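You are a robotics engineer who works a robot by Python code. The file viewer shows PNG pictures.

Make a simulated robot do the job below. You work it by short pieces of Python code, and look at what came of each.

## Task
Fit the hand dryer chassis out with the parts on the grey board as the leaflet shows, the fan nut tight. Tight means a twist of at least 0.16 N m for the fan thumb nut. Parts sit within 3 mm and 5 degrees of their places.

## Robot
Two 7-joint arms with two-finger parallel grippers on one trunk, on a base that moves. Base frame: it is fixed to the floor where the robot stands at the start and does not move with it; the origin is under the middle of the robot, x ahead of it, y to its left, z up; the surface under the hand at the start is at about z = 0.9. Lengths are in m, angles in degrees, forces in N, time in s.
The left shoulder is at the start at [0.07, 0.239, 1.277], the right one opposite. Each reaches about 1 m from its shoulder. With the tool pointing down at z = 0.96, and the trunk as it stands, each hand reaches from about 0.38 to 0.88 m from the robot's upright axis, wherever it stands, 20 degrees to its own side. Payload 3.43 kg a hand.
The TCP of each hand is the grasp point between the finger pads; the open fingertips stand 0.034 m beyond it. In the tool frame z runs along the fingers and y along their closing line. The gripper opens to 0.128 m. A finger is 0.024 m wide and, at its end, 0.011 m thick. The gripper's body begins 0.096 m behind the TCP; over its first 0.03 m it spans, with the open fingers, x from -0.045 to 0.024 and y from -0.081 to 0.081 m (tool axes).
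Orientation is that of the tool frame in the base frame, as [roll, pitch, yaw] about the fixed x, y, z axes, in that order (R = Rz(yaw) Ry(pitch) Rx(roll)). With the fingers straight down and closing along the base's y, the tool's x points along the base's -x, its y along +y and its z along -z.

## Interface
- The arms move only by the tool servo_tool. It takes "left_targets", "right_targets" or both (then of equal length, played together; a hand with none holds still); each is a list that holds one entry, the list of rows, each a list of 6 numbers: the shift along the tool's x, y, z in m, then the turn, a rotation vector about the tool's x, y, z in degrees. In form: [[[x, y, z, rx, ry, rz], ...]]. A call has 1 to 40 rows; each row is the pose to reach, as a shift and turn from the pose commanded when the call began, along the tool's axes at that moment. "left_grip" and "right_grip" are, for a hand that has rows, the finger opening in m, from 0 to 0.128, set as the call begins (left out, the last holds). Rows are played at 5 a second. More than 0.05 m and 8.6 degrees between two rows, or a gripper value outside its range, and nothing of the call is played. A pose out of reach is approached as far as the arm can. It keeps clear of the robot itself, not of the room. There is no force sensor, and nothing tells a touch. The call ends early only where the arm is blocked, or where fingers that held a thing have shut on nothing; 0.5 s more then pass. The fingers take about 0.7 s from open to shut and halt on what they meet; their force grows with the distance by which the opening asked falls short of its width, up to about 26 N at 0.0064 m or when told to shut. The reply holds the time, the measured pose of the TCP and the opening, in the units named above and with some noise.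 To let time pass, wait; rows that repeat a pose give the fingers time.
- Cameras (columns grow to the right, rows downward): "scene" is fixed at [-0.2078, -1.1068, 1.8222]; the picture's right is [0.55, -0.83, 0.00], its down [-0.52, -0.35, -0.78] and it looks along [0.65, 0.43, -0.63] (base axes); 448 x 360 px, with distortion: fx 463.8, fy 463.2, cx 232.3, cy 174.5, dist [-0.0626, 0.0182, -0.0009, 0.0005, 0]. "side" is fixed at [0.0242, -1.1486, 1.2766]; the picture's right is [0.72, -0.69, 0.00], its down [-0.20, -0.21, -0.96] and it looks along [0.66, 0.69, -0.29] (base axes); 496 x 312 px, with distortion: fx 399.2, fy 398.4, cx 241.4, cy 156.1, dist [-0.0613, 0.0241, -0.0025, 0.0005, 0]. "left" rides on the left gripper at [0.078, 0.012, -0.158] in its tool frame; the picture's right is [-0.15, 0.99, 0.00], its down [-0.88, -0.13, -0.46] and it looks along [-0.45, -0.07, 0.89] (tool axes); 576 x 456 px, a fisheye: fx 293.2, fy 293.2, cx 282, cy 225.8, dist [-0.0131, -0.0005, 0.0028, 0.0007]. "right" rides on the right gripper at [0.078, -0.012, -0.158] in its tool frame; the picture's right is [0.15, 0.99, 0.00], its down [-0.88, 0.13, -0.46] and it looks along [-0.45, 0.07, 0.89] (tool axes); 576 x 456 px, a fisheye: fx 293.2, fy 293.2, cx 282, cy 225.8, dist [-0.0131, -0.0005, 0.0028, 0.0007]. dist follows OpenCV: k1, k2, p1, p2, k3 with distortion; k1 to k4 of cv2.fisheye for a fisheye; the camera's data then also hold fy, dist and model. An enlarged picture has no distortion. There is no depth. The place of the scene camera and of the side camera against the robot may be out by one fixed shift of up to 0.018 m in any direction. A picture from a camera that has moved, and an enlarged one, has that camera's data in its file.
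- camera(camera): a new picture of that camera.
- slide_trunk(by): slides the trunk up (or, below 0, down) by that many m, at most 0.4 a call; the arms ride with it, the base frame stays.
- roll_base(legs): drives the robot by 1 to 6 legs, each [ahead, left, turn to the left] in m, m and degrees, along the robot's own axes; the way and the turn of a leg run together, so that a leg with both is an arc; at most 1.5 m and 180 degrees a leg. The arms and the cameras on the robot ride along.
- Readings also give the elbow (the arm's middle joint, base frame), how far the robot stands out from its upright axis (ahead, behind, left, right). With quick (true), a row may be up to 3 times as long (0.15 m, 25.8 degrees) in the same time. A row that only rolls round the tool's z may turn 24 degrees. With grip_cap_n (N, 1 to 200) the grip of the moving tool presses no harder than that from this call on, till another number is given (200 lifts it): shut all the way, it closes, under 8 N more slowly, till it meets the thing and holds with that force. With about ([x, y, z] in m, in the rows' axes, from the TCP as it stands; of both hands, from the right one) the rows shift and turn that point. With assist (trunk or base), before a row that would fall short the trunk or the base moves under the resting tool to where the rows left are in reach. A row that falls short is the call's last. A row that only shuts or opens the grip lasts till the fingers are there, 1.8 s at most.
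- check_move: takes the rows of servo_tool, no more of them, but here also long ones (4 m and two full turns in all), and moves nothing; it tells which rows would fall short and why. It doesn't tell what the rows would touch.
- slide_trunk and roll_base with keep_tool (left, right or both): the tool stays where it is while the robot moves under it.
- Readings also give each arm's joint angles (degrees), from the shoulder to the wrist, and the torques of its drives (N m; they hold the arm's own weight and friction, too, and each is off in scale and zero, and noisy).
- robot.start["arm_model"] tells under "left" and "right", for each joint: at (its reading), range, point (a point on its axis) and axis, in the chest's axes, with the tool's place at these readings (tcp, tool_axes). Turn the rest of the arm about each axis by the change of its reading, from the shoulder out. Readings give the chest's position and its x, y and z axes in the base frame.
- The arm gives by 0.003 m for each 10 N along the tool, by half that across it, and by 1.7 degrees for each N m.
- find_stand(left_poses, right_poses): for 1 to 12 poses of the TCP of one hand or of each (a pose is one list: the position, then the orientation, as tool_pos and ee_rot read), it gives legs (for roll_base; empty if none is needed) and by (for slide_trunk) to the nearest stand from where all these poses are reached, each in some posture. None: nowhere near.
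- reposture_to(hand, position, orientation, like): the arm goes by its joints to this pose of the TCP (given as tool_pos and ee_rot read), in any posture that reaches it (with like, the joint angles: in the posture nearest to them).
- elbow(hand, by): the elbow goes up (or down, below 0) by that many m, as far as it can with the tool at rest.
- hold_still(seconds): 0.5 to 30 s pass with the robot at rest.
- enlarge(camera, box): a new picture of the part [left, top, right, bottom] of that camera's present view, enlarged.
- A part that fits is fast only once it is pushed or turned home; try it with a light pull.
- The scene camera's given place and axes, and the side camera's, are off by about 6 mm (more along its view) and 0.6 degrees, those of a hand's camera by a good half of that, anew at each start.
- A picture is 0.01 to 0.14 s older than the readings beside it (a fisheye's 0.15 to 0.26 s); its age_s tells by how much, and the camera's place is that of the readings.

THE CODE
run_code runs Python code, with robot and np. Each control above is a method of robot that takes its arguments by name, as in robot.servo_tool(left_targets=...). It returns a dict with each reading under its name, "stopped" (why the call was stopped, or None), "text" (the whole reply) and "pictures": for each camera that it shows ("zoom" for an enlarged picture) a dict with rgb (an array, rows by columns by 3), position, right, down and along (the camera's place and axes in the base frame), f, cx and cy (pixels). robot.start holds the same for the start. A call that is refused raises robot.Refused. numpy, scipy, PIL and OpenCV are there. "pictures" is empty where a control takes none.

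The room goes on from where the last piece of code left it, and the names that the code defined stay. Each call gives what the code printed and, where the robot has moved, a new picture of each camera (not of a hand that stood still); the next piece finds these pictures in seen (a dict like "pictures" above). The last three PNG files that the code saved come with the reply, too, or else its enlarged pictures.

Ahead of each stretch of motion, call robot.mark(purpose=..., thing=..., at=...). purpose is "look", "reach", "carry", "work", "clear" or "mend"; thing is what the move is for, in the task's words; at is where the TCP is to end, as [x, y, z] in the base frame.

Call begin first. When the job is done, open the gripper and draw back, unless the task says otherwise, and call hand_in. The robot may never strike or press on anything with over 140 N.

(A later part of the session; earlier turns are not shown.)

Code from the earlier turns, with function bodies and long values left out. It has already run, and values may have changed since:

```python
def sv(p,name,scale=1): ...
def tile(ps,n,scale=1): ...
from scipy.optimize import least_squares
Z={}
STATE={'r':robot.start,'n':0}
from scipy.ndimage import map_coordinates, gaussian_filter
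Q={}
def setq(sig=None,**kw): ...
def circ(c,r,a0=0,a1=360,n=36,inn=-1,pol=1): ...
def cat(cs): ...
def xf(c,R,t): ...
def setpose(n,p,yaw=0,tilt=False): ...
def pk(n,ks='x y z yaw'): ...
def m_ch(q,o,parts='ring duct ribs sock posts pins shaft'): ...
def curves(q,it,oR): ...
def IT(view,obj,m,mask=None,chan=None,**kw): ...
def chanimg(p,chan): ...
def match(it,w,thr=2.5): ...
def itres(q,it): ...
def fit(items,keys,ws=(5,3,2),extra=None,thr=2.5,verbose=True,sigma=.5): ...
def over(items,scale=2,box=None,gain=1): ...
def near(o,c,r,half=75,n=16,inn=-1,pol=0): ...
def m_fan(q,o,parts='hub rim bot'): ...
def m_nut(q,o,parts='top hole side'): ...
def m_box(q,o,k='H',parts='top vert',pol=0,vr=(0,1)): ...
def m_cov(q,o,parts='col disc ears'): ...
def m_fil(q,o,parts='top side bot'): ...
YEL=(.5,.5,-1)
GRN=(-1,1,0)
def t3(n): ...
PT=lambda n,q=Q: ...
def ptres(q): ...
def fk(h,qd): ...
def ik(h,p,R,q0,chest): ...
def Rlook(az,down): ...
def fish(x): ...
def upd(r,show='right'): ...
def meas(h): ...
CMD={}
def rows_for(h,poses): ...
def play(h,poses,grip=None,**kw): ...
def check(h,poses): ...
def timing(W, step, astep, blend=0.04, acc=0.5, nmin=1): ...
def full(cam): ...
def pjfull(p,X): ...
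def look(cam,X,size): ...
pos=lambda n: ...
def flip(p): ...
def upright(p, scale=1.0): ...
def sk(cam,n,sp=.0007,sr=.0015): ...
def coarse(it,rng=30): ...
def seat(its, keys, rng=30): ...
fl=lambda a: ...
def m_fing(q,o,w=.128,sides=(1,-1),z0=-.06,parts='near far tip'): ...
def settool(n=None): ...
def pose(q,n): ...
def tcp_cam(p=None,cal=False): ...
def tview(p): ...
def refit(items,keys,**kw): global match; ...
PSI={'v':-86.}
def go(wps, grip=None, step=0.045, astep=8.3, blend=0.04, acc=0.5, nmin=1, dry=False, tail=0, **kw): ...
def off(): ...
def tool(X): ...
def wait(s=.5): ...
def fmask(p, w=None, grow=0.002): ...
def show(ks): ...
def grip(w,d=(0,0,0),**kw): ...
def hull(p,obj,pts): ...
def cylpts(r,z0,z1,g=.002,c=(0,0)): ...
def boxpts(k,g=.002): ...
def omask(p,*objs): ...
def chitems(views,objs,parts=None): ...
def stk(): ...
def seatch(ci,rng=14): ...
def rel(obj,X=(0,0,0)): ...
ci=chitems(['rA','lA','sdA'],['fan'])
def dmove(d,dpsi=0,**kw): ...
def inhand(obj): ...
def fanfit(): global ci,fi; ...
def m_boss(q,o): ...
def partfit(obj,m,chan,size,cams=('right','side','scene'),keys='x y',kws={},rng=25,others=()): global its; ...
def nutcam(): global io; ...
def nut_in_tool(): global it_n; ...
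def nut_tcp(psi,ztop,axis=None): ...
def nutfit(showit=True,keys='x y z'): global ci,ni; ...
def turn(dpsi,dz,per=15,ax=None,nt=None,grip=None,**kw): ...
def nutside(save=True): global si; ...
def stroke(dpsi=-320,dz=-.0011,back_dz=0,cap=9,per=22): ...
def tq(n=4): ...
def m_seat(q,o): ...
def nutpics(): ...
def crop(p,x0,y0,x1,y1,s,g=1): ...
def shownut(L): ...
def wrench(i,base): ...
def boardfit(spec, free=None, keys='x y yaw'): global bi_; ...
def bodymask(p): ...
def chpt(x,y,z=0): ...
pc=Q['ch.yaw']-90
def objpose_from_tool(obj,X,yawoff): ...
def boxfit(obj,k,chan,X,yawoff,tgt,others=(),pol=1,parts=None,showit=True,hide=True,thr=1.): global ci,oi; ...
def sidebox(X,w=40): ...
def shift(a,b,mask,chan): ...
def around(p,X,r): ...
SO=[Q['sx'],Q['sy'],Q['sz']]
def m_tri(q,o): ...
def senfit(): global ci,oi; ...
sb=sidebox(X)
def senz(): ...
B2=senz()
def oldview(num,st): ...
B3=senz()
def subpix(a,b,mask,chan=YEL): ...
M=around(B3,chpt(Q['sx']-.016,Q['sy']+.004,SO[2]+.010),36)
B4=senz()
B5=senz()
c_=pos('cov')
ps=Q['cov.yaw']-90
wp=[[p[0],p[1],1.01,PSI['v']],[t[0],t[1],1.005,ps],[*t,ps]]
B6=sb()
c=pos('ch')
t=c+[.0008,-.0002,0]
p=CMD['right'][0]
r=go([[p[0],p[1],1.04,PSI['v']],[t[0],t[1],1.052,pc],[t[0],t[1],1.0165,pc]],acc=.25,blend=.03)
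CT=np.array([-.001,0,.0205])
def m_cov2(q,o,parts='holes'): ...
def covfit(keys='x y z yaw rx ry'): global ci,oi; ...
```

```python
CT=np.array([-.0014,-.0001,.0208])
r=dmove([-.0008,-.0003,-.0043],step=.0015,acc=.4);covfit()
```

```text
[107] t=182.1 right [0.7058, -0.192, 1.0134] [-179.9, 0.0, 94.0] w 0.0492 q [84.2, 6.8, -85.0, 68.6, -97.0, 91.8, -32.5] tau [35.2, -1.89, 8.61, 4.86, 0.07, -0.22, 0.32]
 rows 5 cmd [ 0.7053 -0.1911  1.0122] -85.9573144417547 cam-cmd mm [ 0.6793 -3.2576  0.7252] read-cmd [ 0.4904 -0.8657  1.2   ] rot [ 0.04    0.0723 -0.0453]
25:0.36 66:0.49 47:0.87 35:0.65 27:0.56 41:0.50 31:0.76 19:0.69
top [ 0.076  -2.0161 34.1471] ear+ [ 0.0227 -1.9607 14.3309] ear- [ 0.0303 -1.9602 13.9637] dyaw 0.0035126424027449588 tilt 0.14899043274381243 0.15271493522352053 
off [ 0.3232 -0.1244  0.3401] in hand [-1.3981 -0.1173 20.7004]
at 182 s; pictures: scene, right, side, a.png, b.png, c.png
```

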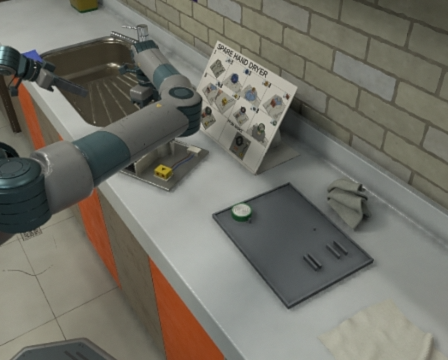

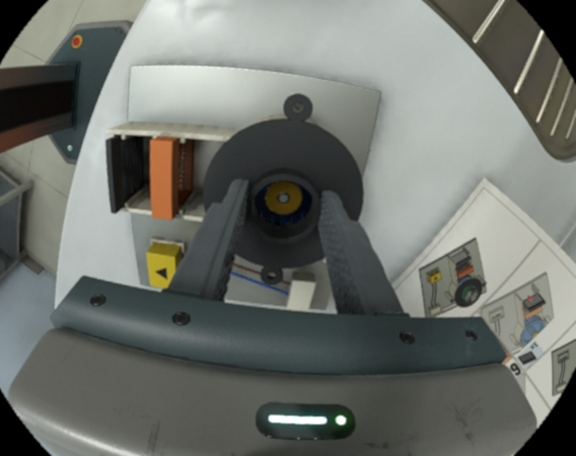

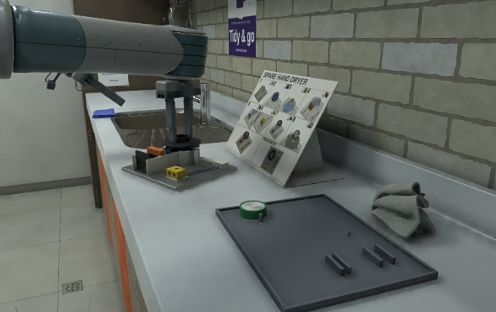

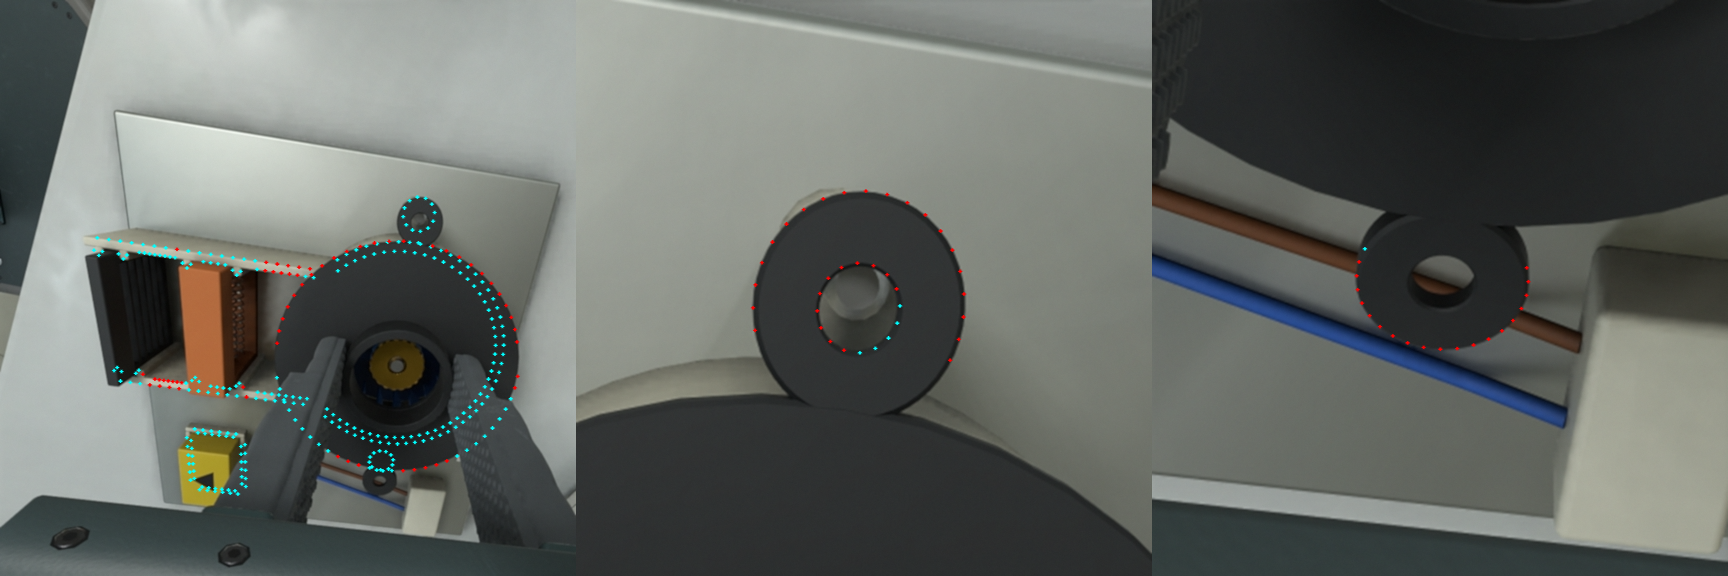

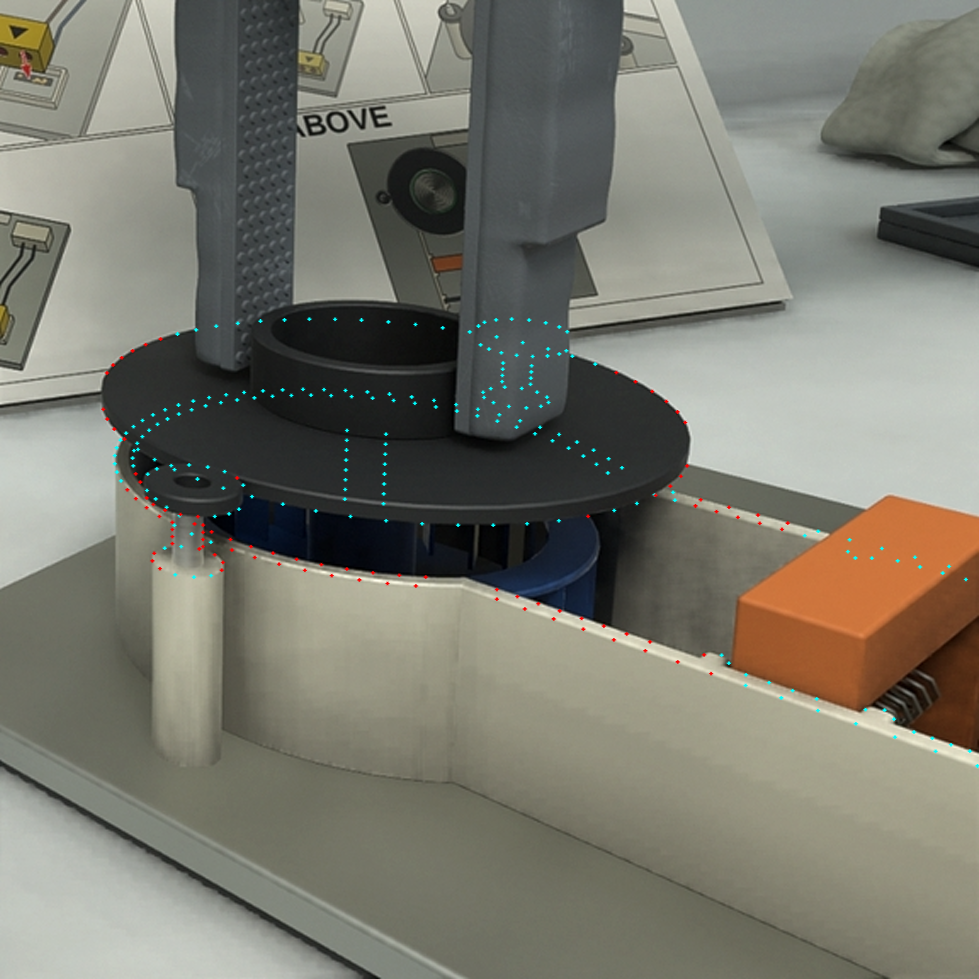

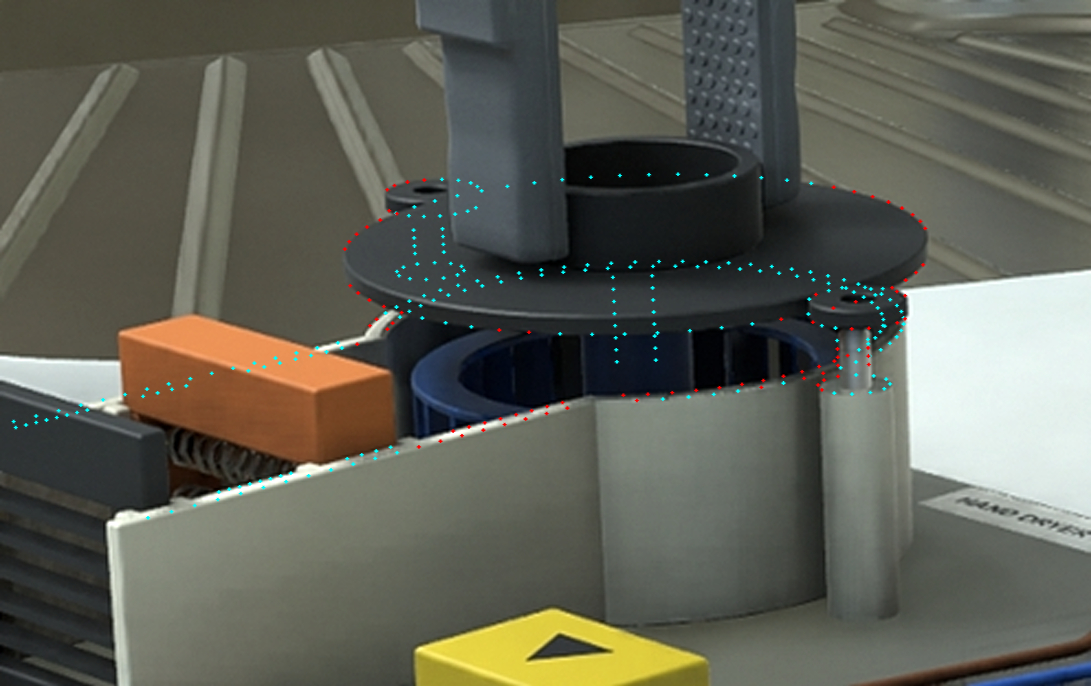

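```python
r=dmove([0,.0006,-.0007],step=.0005,acc=.5);covfit()
```

```text
[108] t=183.0 right [0.7065, -0.1908, 1.013] [-179.9, 0.0, 94.0] w 0.0492 q [84.2, 6.6, -85.0, 68.6, -97.1, 91.7, -32.4] tau [35.44, -2.72, 8.76, 4.76, 0.03, -0.16, 0.31]
 rows 3 cmd [ 0.7053 -0.1905  1.0115] -85.9573144417547 cam-cmd mm [ 0.9983 -0.8469  0.922 ] read-cmd [ 1.1904 -0.2657  1.5   ] rot [0.0355 0.1033 0.0328]
33:0.29 61:0.55 44:0.87 36:0.65 28:0.39 40:0.38 30:0.71 18:0.55
top [-0.6087 -1.3992 33.1064] ear+ [-0.8172 -1.3546 13.2554] ear- [-0.5142 -1.3539 12.9577] dyaw 0.13168237213147993 tilt 0.11702896225689627 0.1718555304181665 
off [-0.3473 -0.097  -0.1533] in hand [-1.4131 -0.1528 20.5509]
at 183 s; pictures: scene, side, a.png, b.png, c.png
```

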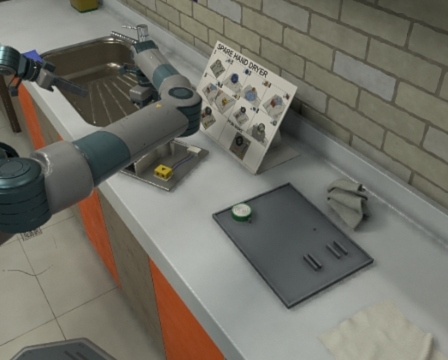

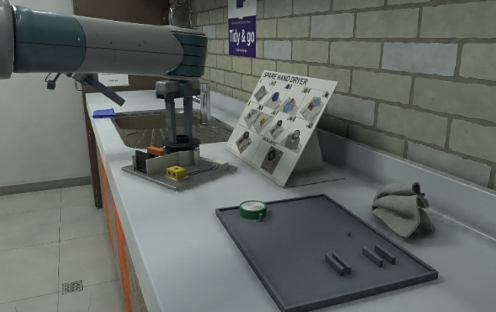

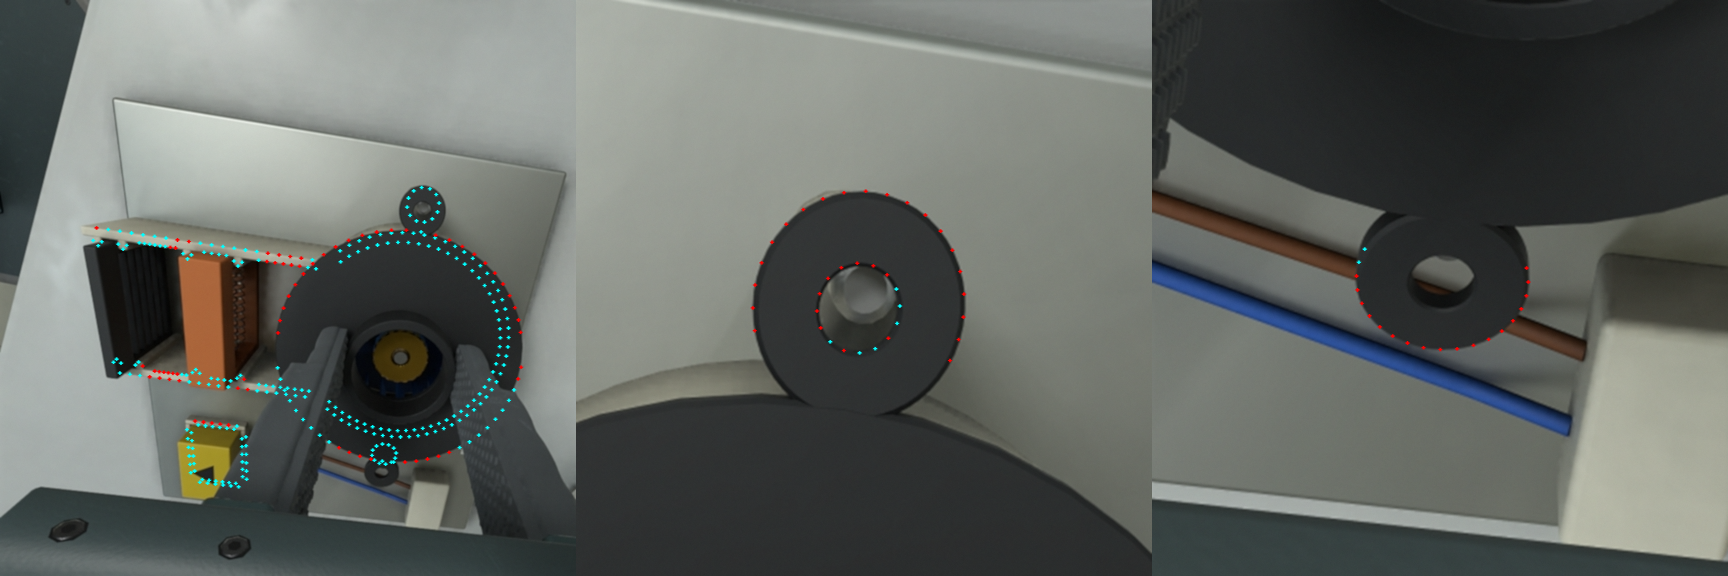

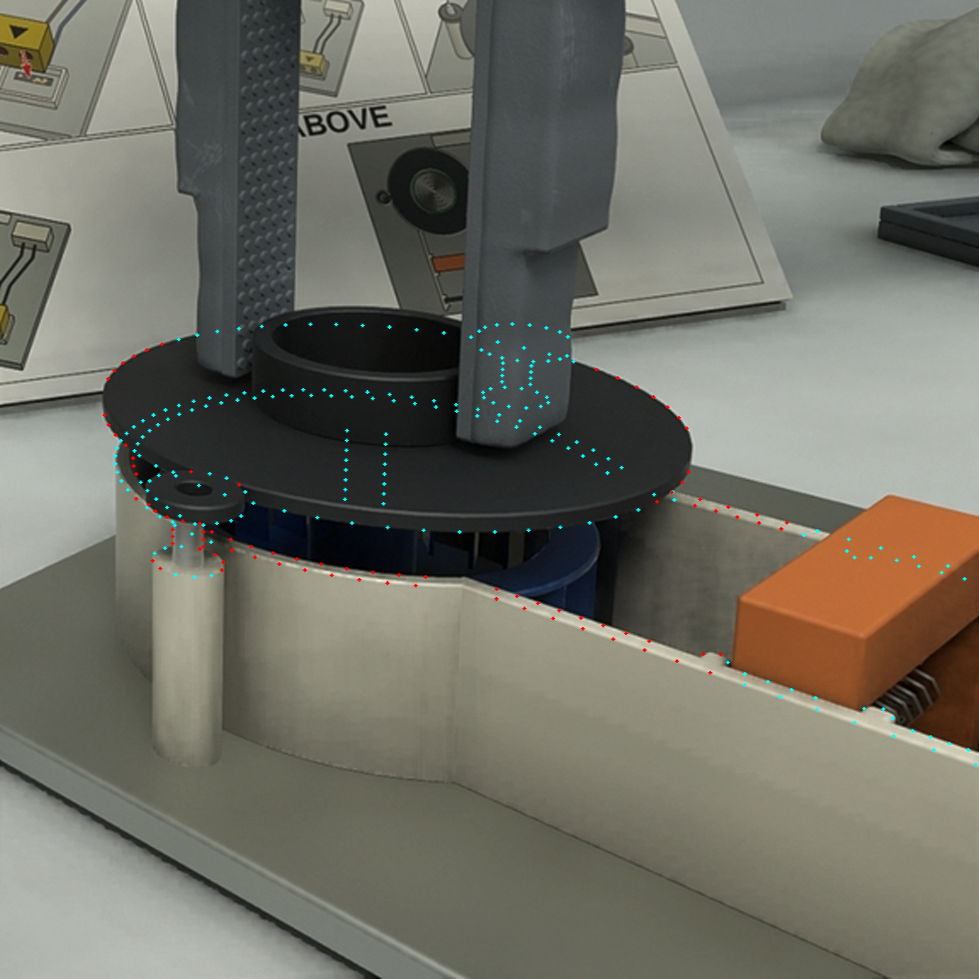

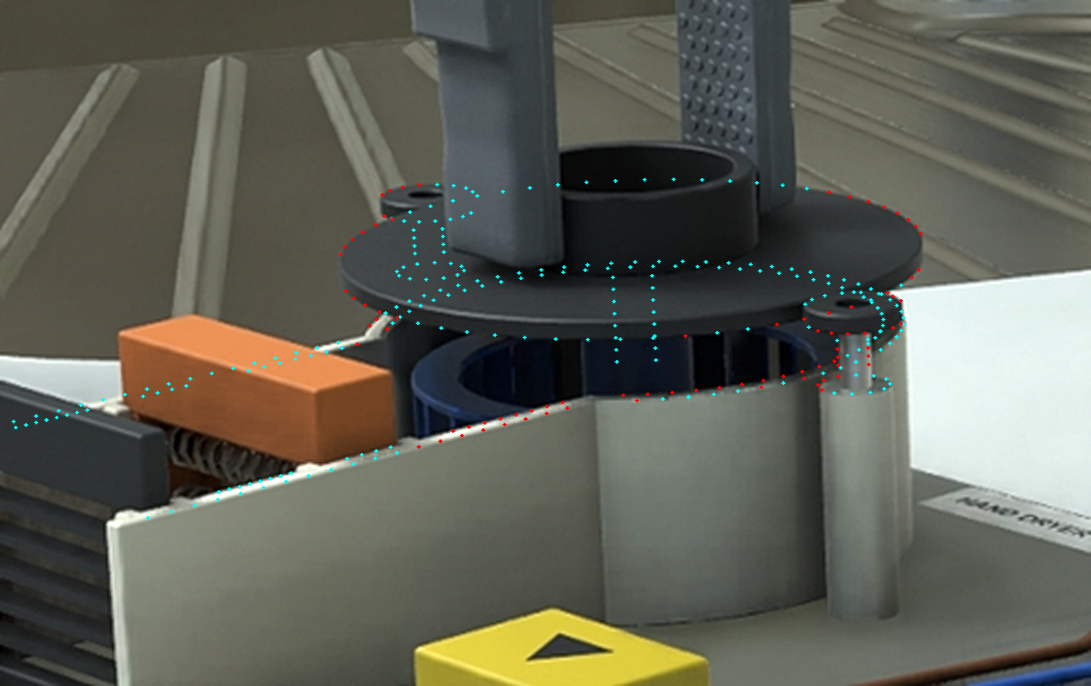

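```python
base=[105,106,107,108];p=CMD['right'][0]
r=go([p+[.0003,.0011,-.0002],p+[.0003,.0011,-.006]],step=.0014,blend=.0002,acc=.5);print('force',wrench(STATE['n'],base));covfit()
```

```text
[109] t=184.5 right [0.7052, -0.19, 1.0051] [-179.9, 0.0, 94.0] w 0.0492 q [83.7, 6.5, -85.3, 68.3, -97.4, 91.2, -32.5] tau [34.72, -2.14, 8.59, 5.18, 0.13, -0.27, 0.3]
 rows 6 cmd [ 0.7056 -0.1894  1.0055] -85.9573144417547 cam-cmd mm [ 0.5162 -0.3717  0.0697] read-cmd [-0.4096 -0.5657 -0.4   ] rot [ 0.1603  0.0553 -0.2027]
force [ 0.0914  0.4259 -1.1325]
32:0.43 32:0.64 25:0.83 36:0.50 13:1.19 22:0.77 34:0.67 17:0.66
top [ 0.2647  0.2411 27.2487] ear+ [-0.1899  0.379   7.7149] ear- [-0.2701  0.3822  6.7957] dyaw -0.029866744290616865 tilt 0.2988264176717185 1.4418541423446691 
off [-0.2588  0.4396 -0.1424] in hand [-1.4395  0.2229 20.4133]
at 185 s; pictures: scene, right, side, a.png, b.png, c.png
```

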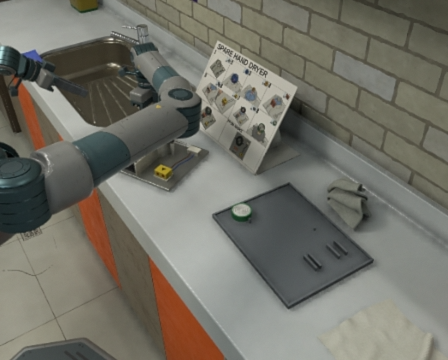

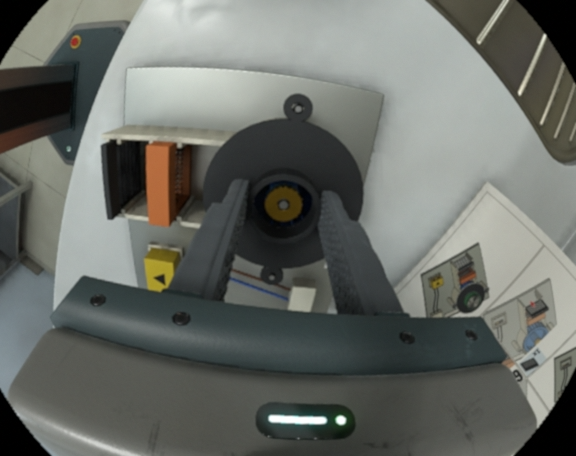

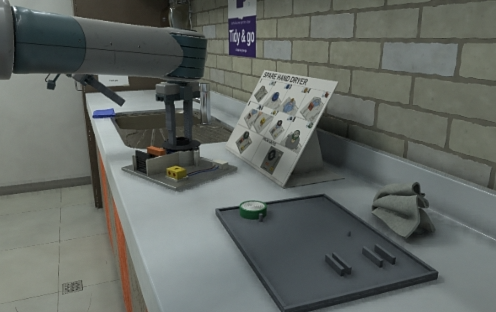

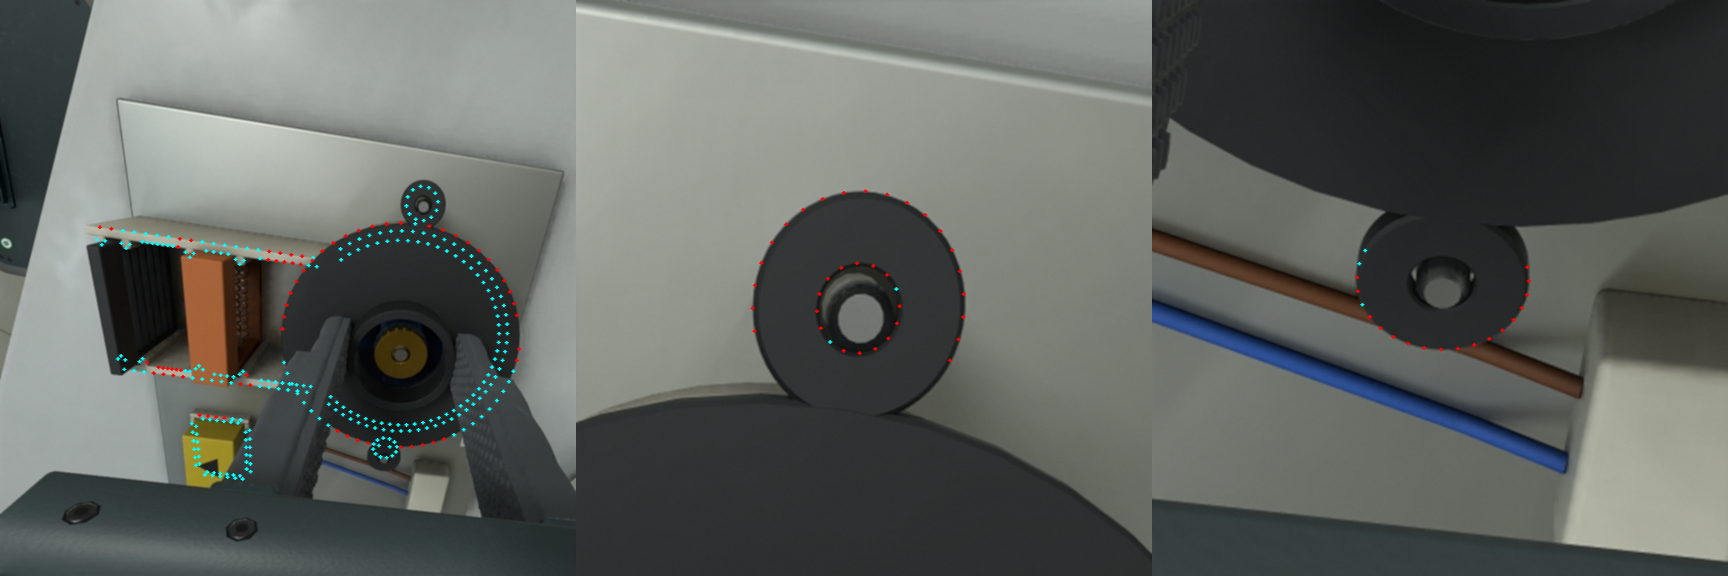

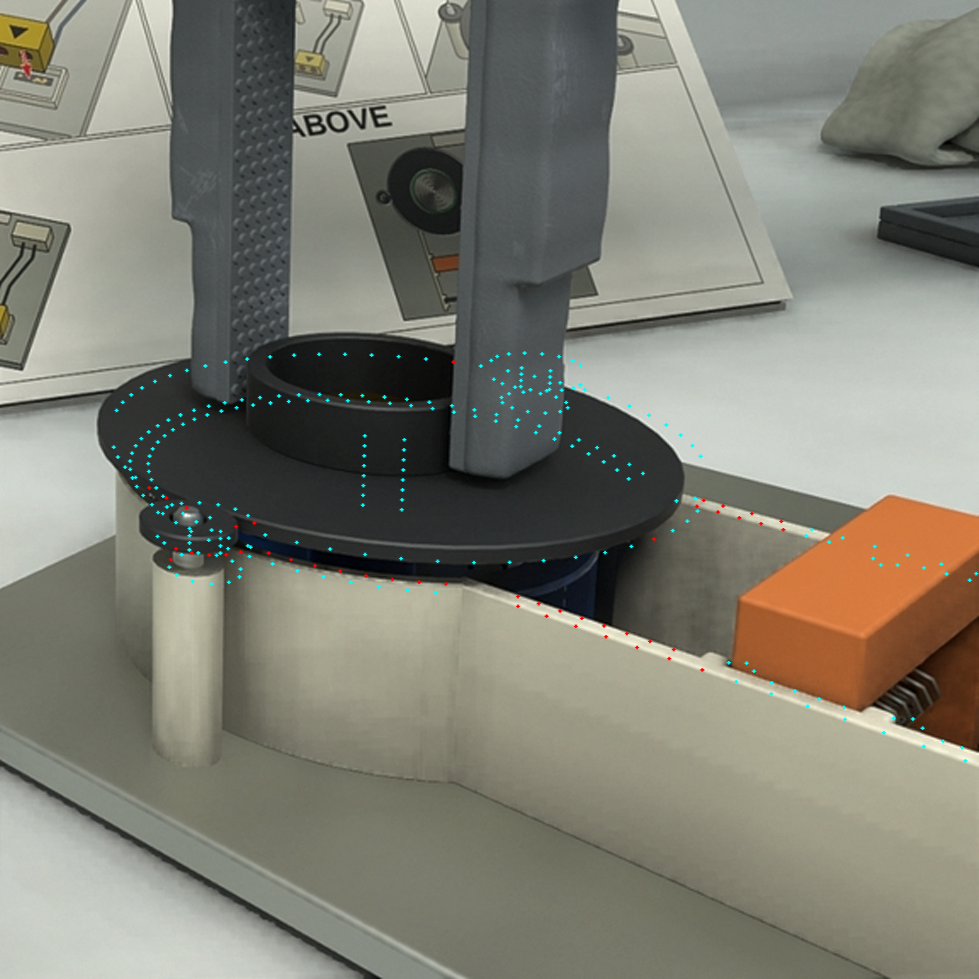

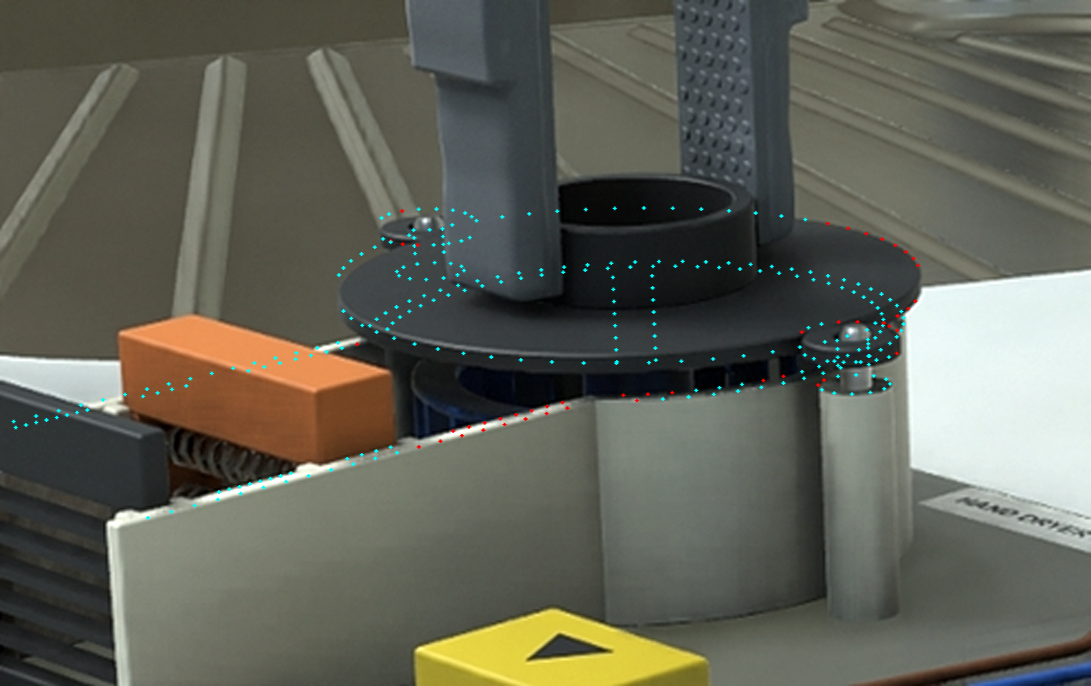

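```python
X=chpt(0,-.02,.008);sb=sidebox(X,66);A0=sb();zc0=CMD['right'][0][2]
r=dmove([0,-.0002,-.0165],step=.004,acc=.4);print('force',wrench(STATE['n'],base));A=sb()
def covside(p,keys='x y z'):
    it=IT(p,'cov',m_cov,parts='disc',mask=fmask(p));fit([it],pk('cov',keys),ws=(5,3,1.5),thr=1.5,verbose=False);print('cover',rel('cov')*1000,it['M'][0].sum());return it
setpose('cov',pos('ch')+[0,0,.0268],Q['ch.yaw'],tilt=True);covside(A0,'z');zt0=Q['cov.z']
setpose('cov',pos('ch')+[0,0,.0204],Q['ch.yaw'],tilt=True);it=covside(A,'z');zseat=zc0-(zt0-Q['cov.z']);print('cmd z at seat',zseat)
sv(over(it,2.2,gain=1.3),'a.png');sv(flip(look('left',pos('ch'),.15)),'b.png',1.5)
```

```text
[110] t=185.9 right [0.7061, -0.1905, 0.9992] [179.9, 0.0, 94.0] w 0.0492 q [83.2, 6.4, -85.6, 67.9, -97.9, 90.6, -32.8] tau [20.63, -3.28, 3.7, 4.5, 0.49, -0.28, 0.13]
 rows 6 cmd [ 0.7056 -0.1896  0.989 ] -85.9573144417547 cam-cmd mm [ 1.0759 -1.3812  9.6527] read-cmd [ 0.4904 -0.8657 10.2   ] rot [ 0.0886 -0.2368 -0.2368]
force [ -1.1027   1.6971 -19.3881]
cover [ 0.      0.     26.0606] 22
cover [ 0.      0.     19.9633] 29
cmd z at seat 0.9994027421285768
at 186 s; pictures: scene, right, side, a.png, b.png
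```

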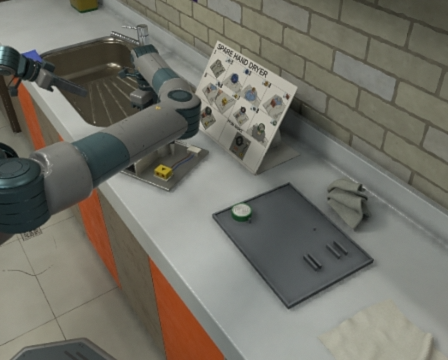

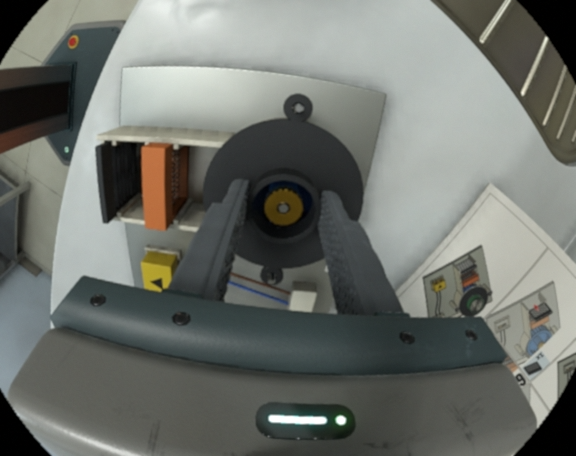

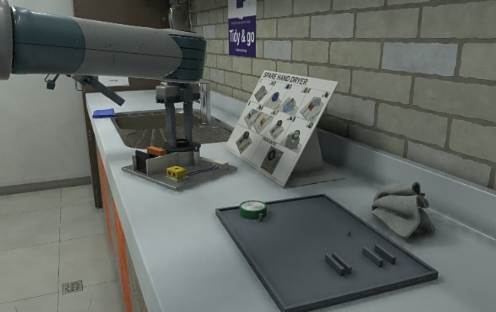

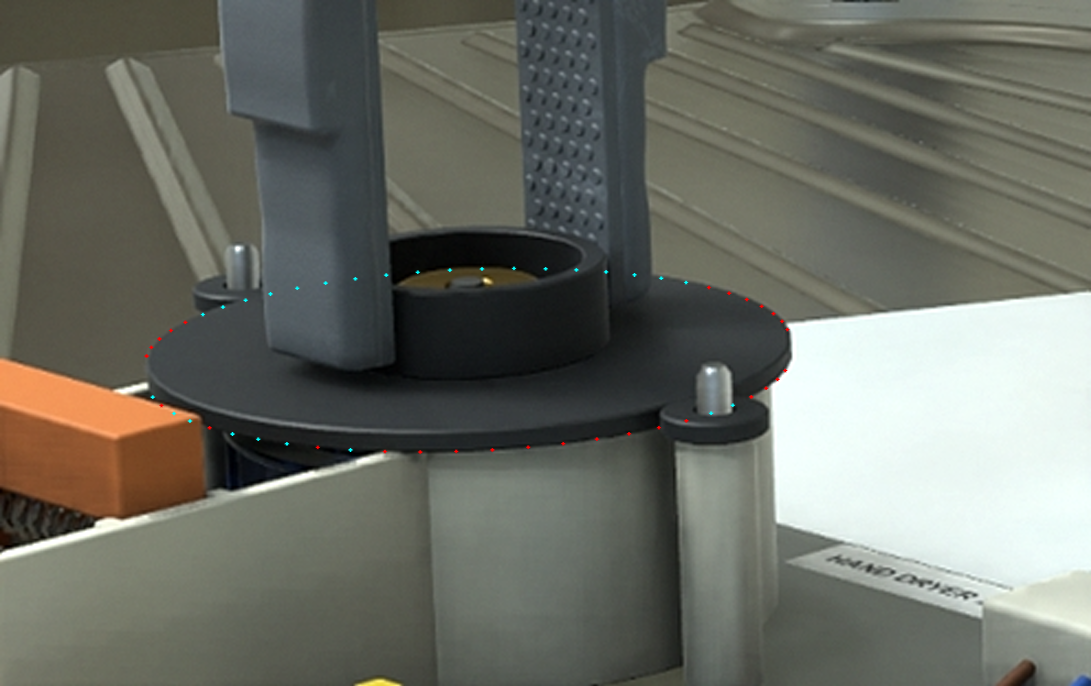

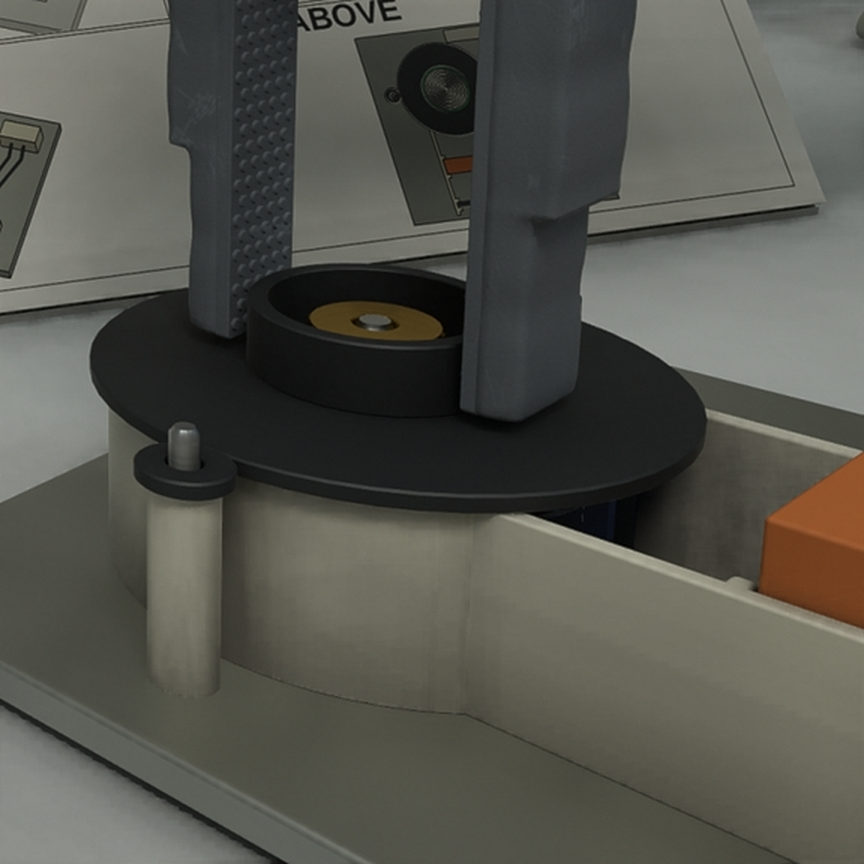

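```python
c=CMD['right'][0].copy()
robot.mark(purpose='work',thing='fan cover',at=fl([c[0],c[1],zseat+.0013]))
go([[c[0],c[1],zseat+.0013]],step=.004)
wait(.5)
B=sb()
print(wrench(STATE['n'],base))
covside(A);covside(B)
sv(tile([A['rgb'],B['rgb']],2),'a.png',2)
```

```text
[111] t=186.8 right [0.7062, -0.1905, 0.9992] [179.9, 0.0, 94.0] w 0.0492 q [83.3, 6.6, -85.6, 68.5, -97.8, 90.6, -32.4] tau [35.62, -2.3, 8.82, 4.96, 0.28, -0.07, 0.23]
 rows 4 cmd [ 0.7056 -0.1896  1.0007] -85.9573144417547 cam-cmd mm [ 1.1204 -1.4059 -2.0443] read-cmd [ 0.5904 -0.8657 -1.5027] rot [ 0.0798 -0.2175 -0.2384]
[112] t=187.3 right [0.7061, -0.1905, 0.9992] [179.9, 0.0, 94.0] w 0.0492 q [83.3, 6.7, -85.6, 68.6, -97.8, 90.6, -32.3] tau [36.34, -2.32, 9.41, 5.14, 0.26, -0.07, 0.21]
 cam-cmd mm [ 1.1279 -1.4034 -2.0446] read-cmd [ 0.4904 -0.8657 -1.5027] rot [ 0.0805 -0.219  -0.2359]
[-0.6991  0.0059  1.8131]
cover [-0.472  -0.9037 20.2604] 29
cover [-0.3622 -0.7558 20.2221] 29
at 187 s; pictures: scene, side, a.png
```

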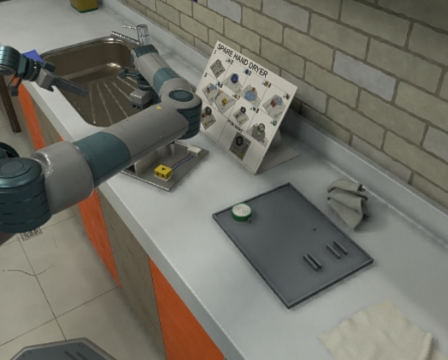

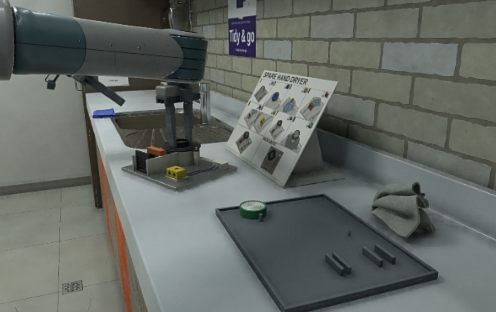

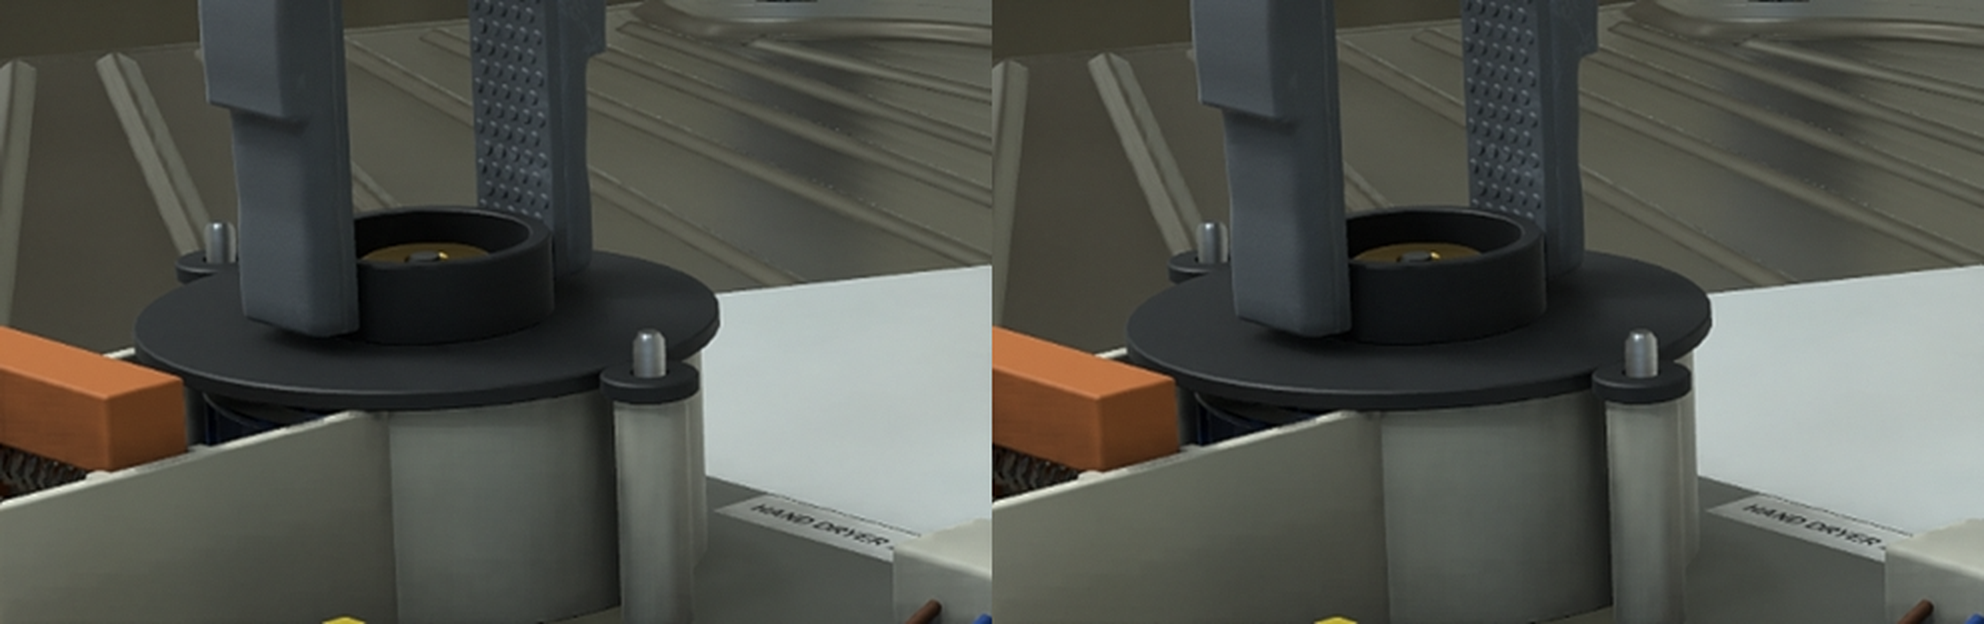

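```python
print(pos('fil'),Q['Fo'],Q['Fi'],Q['Fh'])
ps=look('scene',pos('fil')-[0,0,.01],.14);pd=look('side',pos('fil')-[0,0,.01],.14)
its=[IT(ps,'fil',m_fil,chan=GRN),IT(pd,'fil',m_fil,chan=GRN)]
sv(tile([over(i,1.5,gain=1.3) for i in its],2),'a.png')
sv(tile([ps['rgb'],pd['rgb']],2),'b.png',2)
```

```text
[ 0.5966 -0.5985  0.9276] 0.028998418848747202 0.02542011439458228 0.019189770586455032
at 187 s; pictures: a.png, b.png
```

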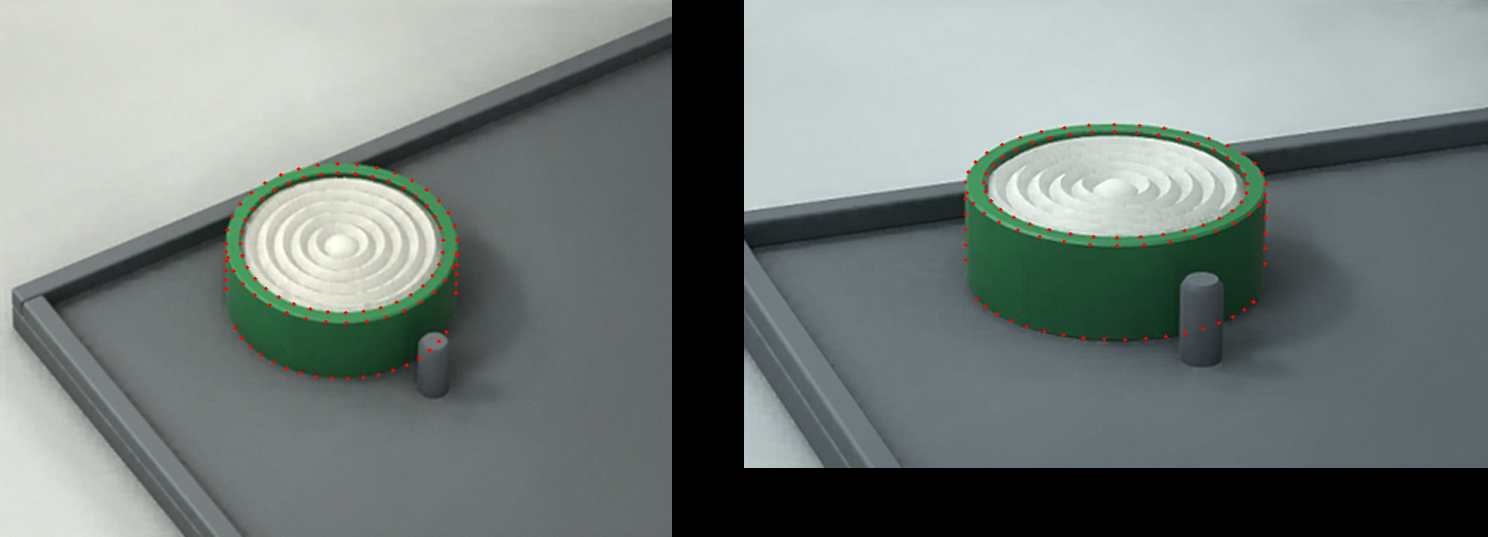

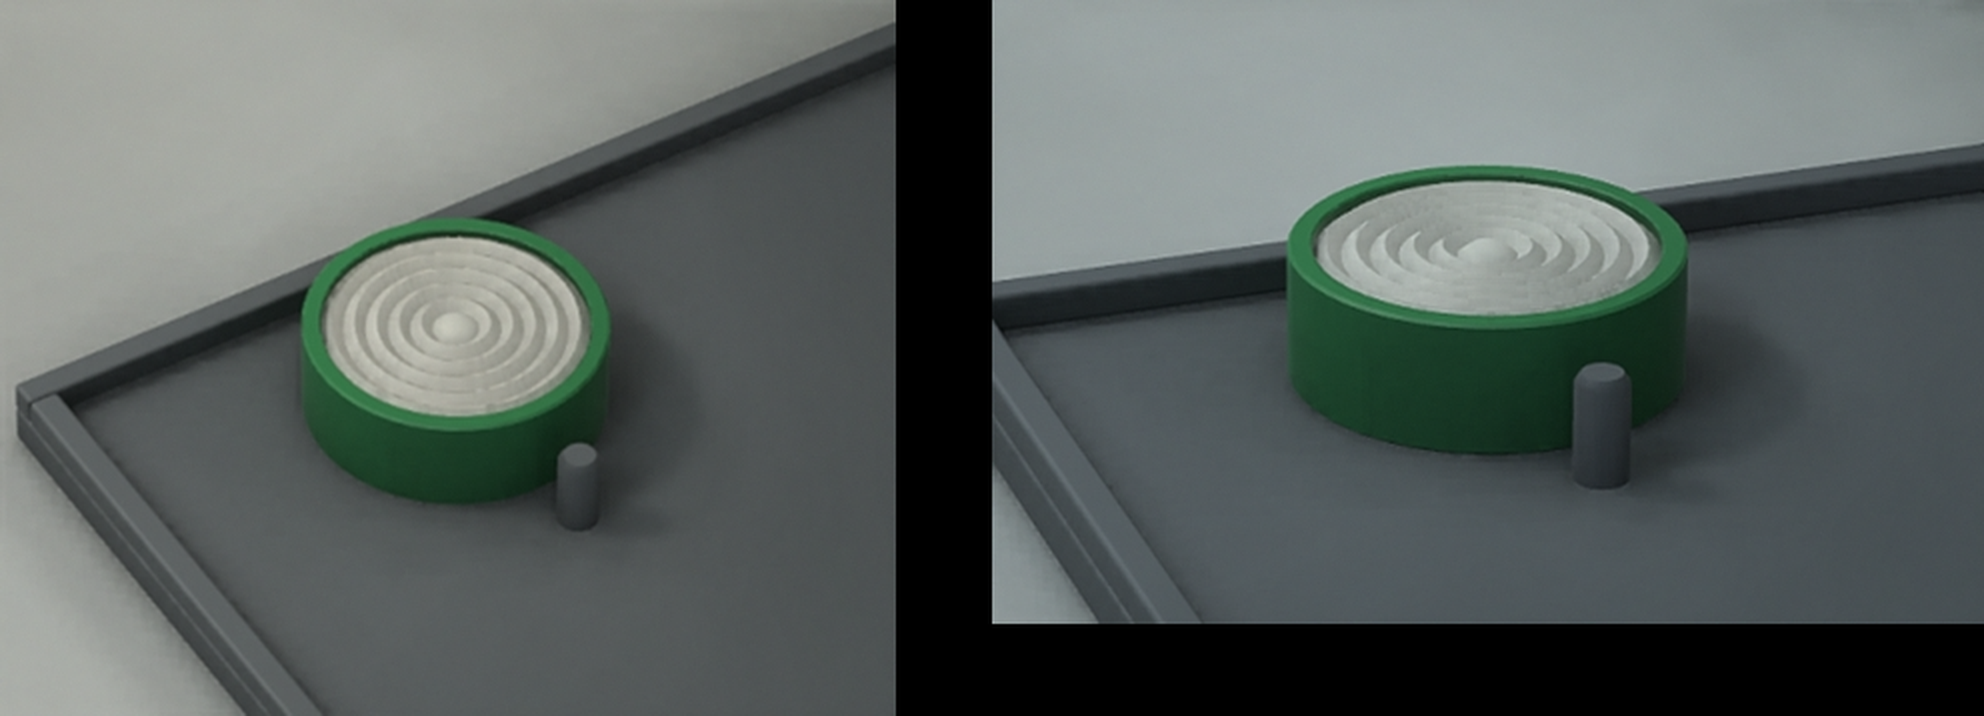

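```python
c=CMD['right'][0].copy();f=pos('fil')
robot.mark(purpose='clear',thing='fan cover',at=fl([c[0],c[1],zseat]))
grip(.074,d=[0,0,zseat-c[2]])
hov=[f[0]+.0005,f[1]-.0005,f[2]+.045]
robot.mark(purpose='reach',thing='filter',at=fl([hov[0],hov[1],f[2]+.0205]))
go([[c[0],c[1],1.05],[hov[0],hov[1],1.03],hov],acc=.25,blend=.025)
wait()
boardfit([('right','fil',m_fil,GRN,.13,.01,{}),('side','fil',m_fil,GRN,.13,.01,{}),('scene','fil',m_fil,GRN,.13,.01,{})],'fil','x y')
B=sb();covside(B);sv(B['rgb'],'b.png',2)
```

```text
[113] t=188.2 right [0.7064, -0.1905, 0.9983] [180.0, 0.0, 94.0] w 0.0741 q [83.3, 6.5, -85.6, 68.3, -97.8, 90.7, -32.5] tau [35.97, -2.85, 8.68, 4.56, 0.14, -0.07, 0.26]
 rows 1 cmd [ 0.7056 -0.1896  0.9994] -85.9573144417547 cam-cmd mm [ 0.5219 -1.4362  0.2597] read-cmd [ 0.7904 -0.8657 -1.1027] rot [ 0.0678 -0.1774 -0.2294]
[114] t=192.2 right [0.598, -0.6013, 0.9703] [-179.9, 0.0, 94.0] w 0.0741 q [76.6, 59.1, -83.5, 102.4, -97.9, 86.5, -50.8] tau [24.72, 1.11, 9.46, 4.29, 0.09, -0.14, 0.31]
 rows 15 cmd [ 0.5971 -0.599   0.9726] -85.9573144417547 cam-cmd mm [ 0.599  -3.9138 -1.9122] read-cmd [ 0.9192 -2.3143 -2.3477] rot [-0.0354  0.04   -0.044 ]
[115] t=192.7 right [0.5989, -0.6006, 0.97] [-179.9, 0.0, 94.0] w 0.0741 q [76.6, 59.0, -83.5, 102.4, -97.9, 86.5, -50.8] tau [24.32, 1.81, 9.4, 4.78, 0.14, -0.13, 0.23]
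 cam-cmd mm [ 1.1907 -3.6716 -2.1062] read-cmd [ 1.8192 -1.6143 -2.6477] rot [-0.046   0.0683 -0.1411]
98:0.31 66:0.40 0:0.00
right@115_0=-0.0002(0.0003)  right@115_1=-0.0020(0.0003)  right@115_2=-0.0007(0.0001)  right@115_3=0.0034(0.0014)  right@115_4=0.0002(0.0016)  right@115_5=0.0002(0.0019)  fil.x=0.5966(0.0000)  fil.y=-0.5983(0.0000)
off [ 0.4479 -1.2001 -2.6655] tcp-obj [ 0.912  -1.9153 42.3345] in tool [ 1.8613 -0.7161 42.3407] psi -86.10225448062994 obj yaw 0.0
cover [-1.2637 -1.8673 20.6837] 34
at 193 s; pictures: scene, right, side, a.png, b.png
```

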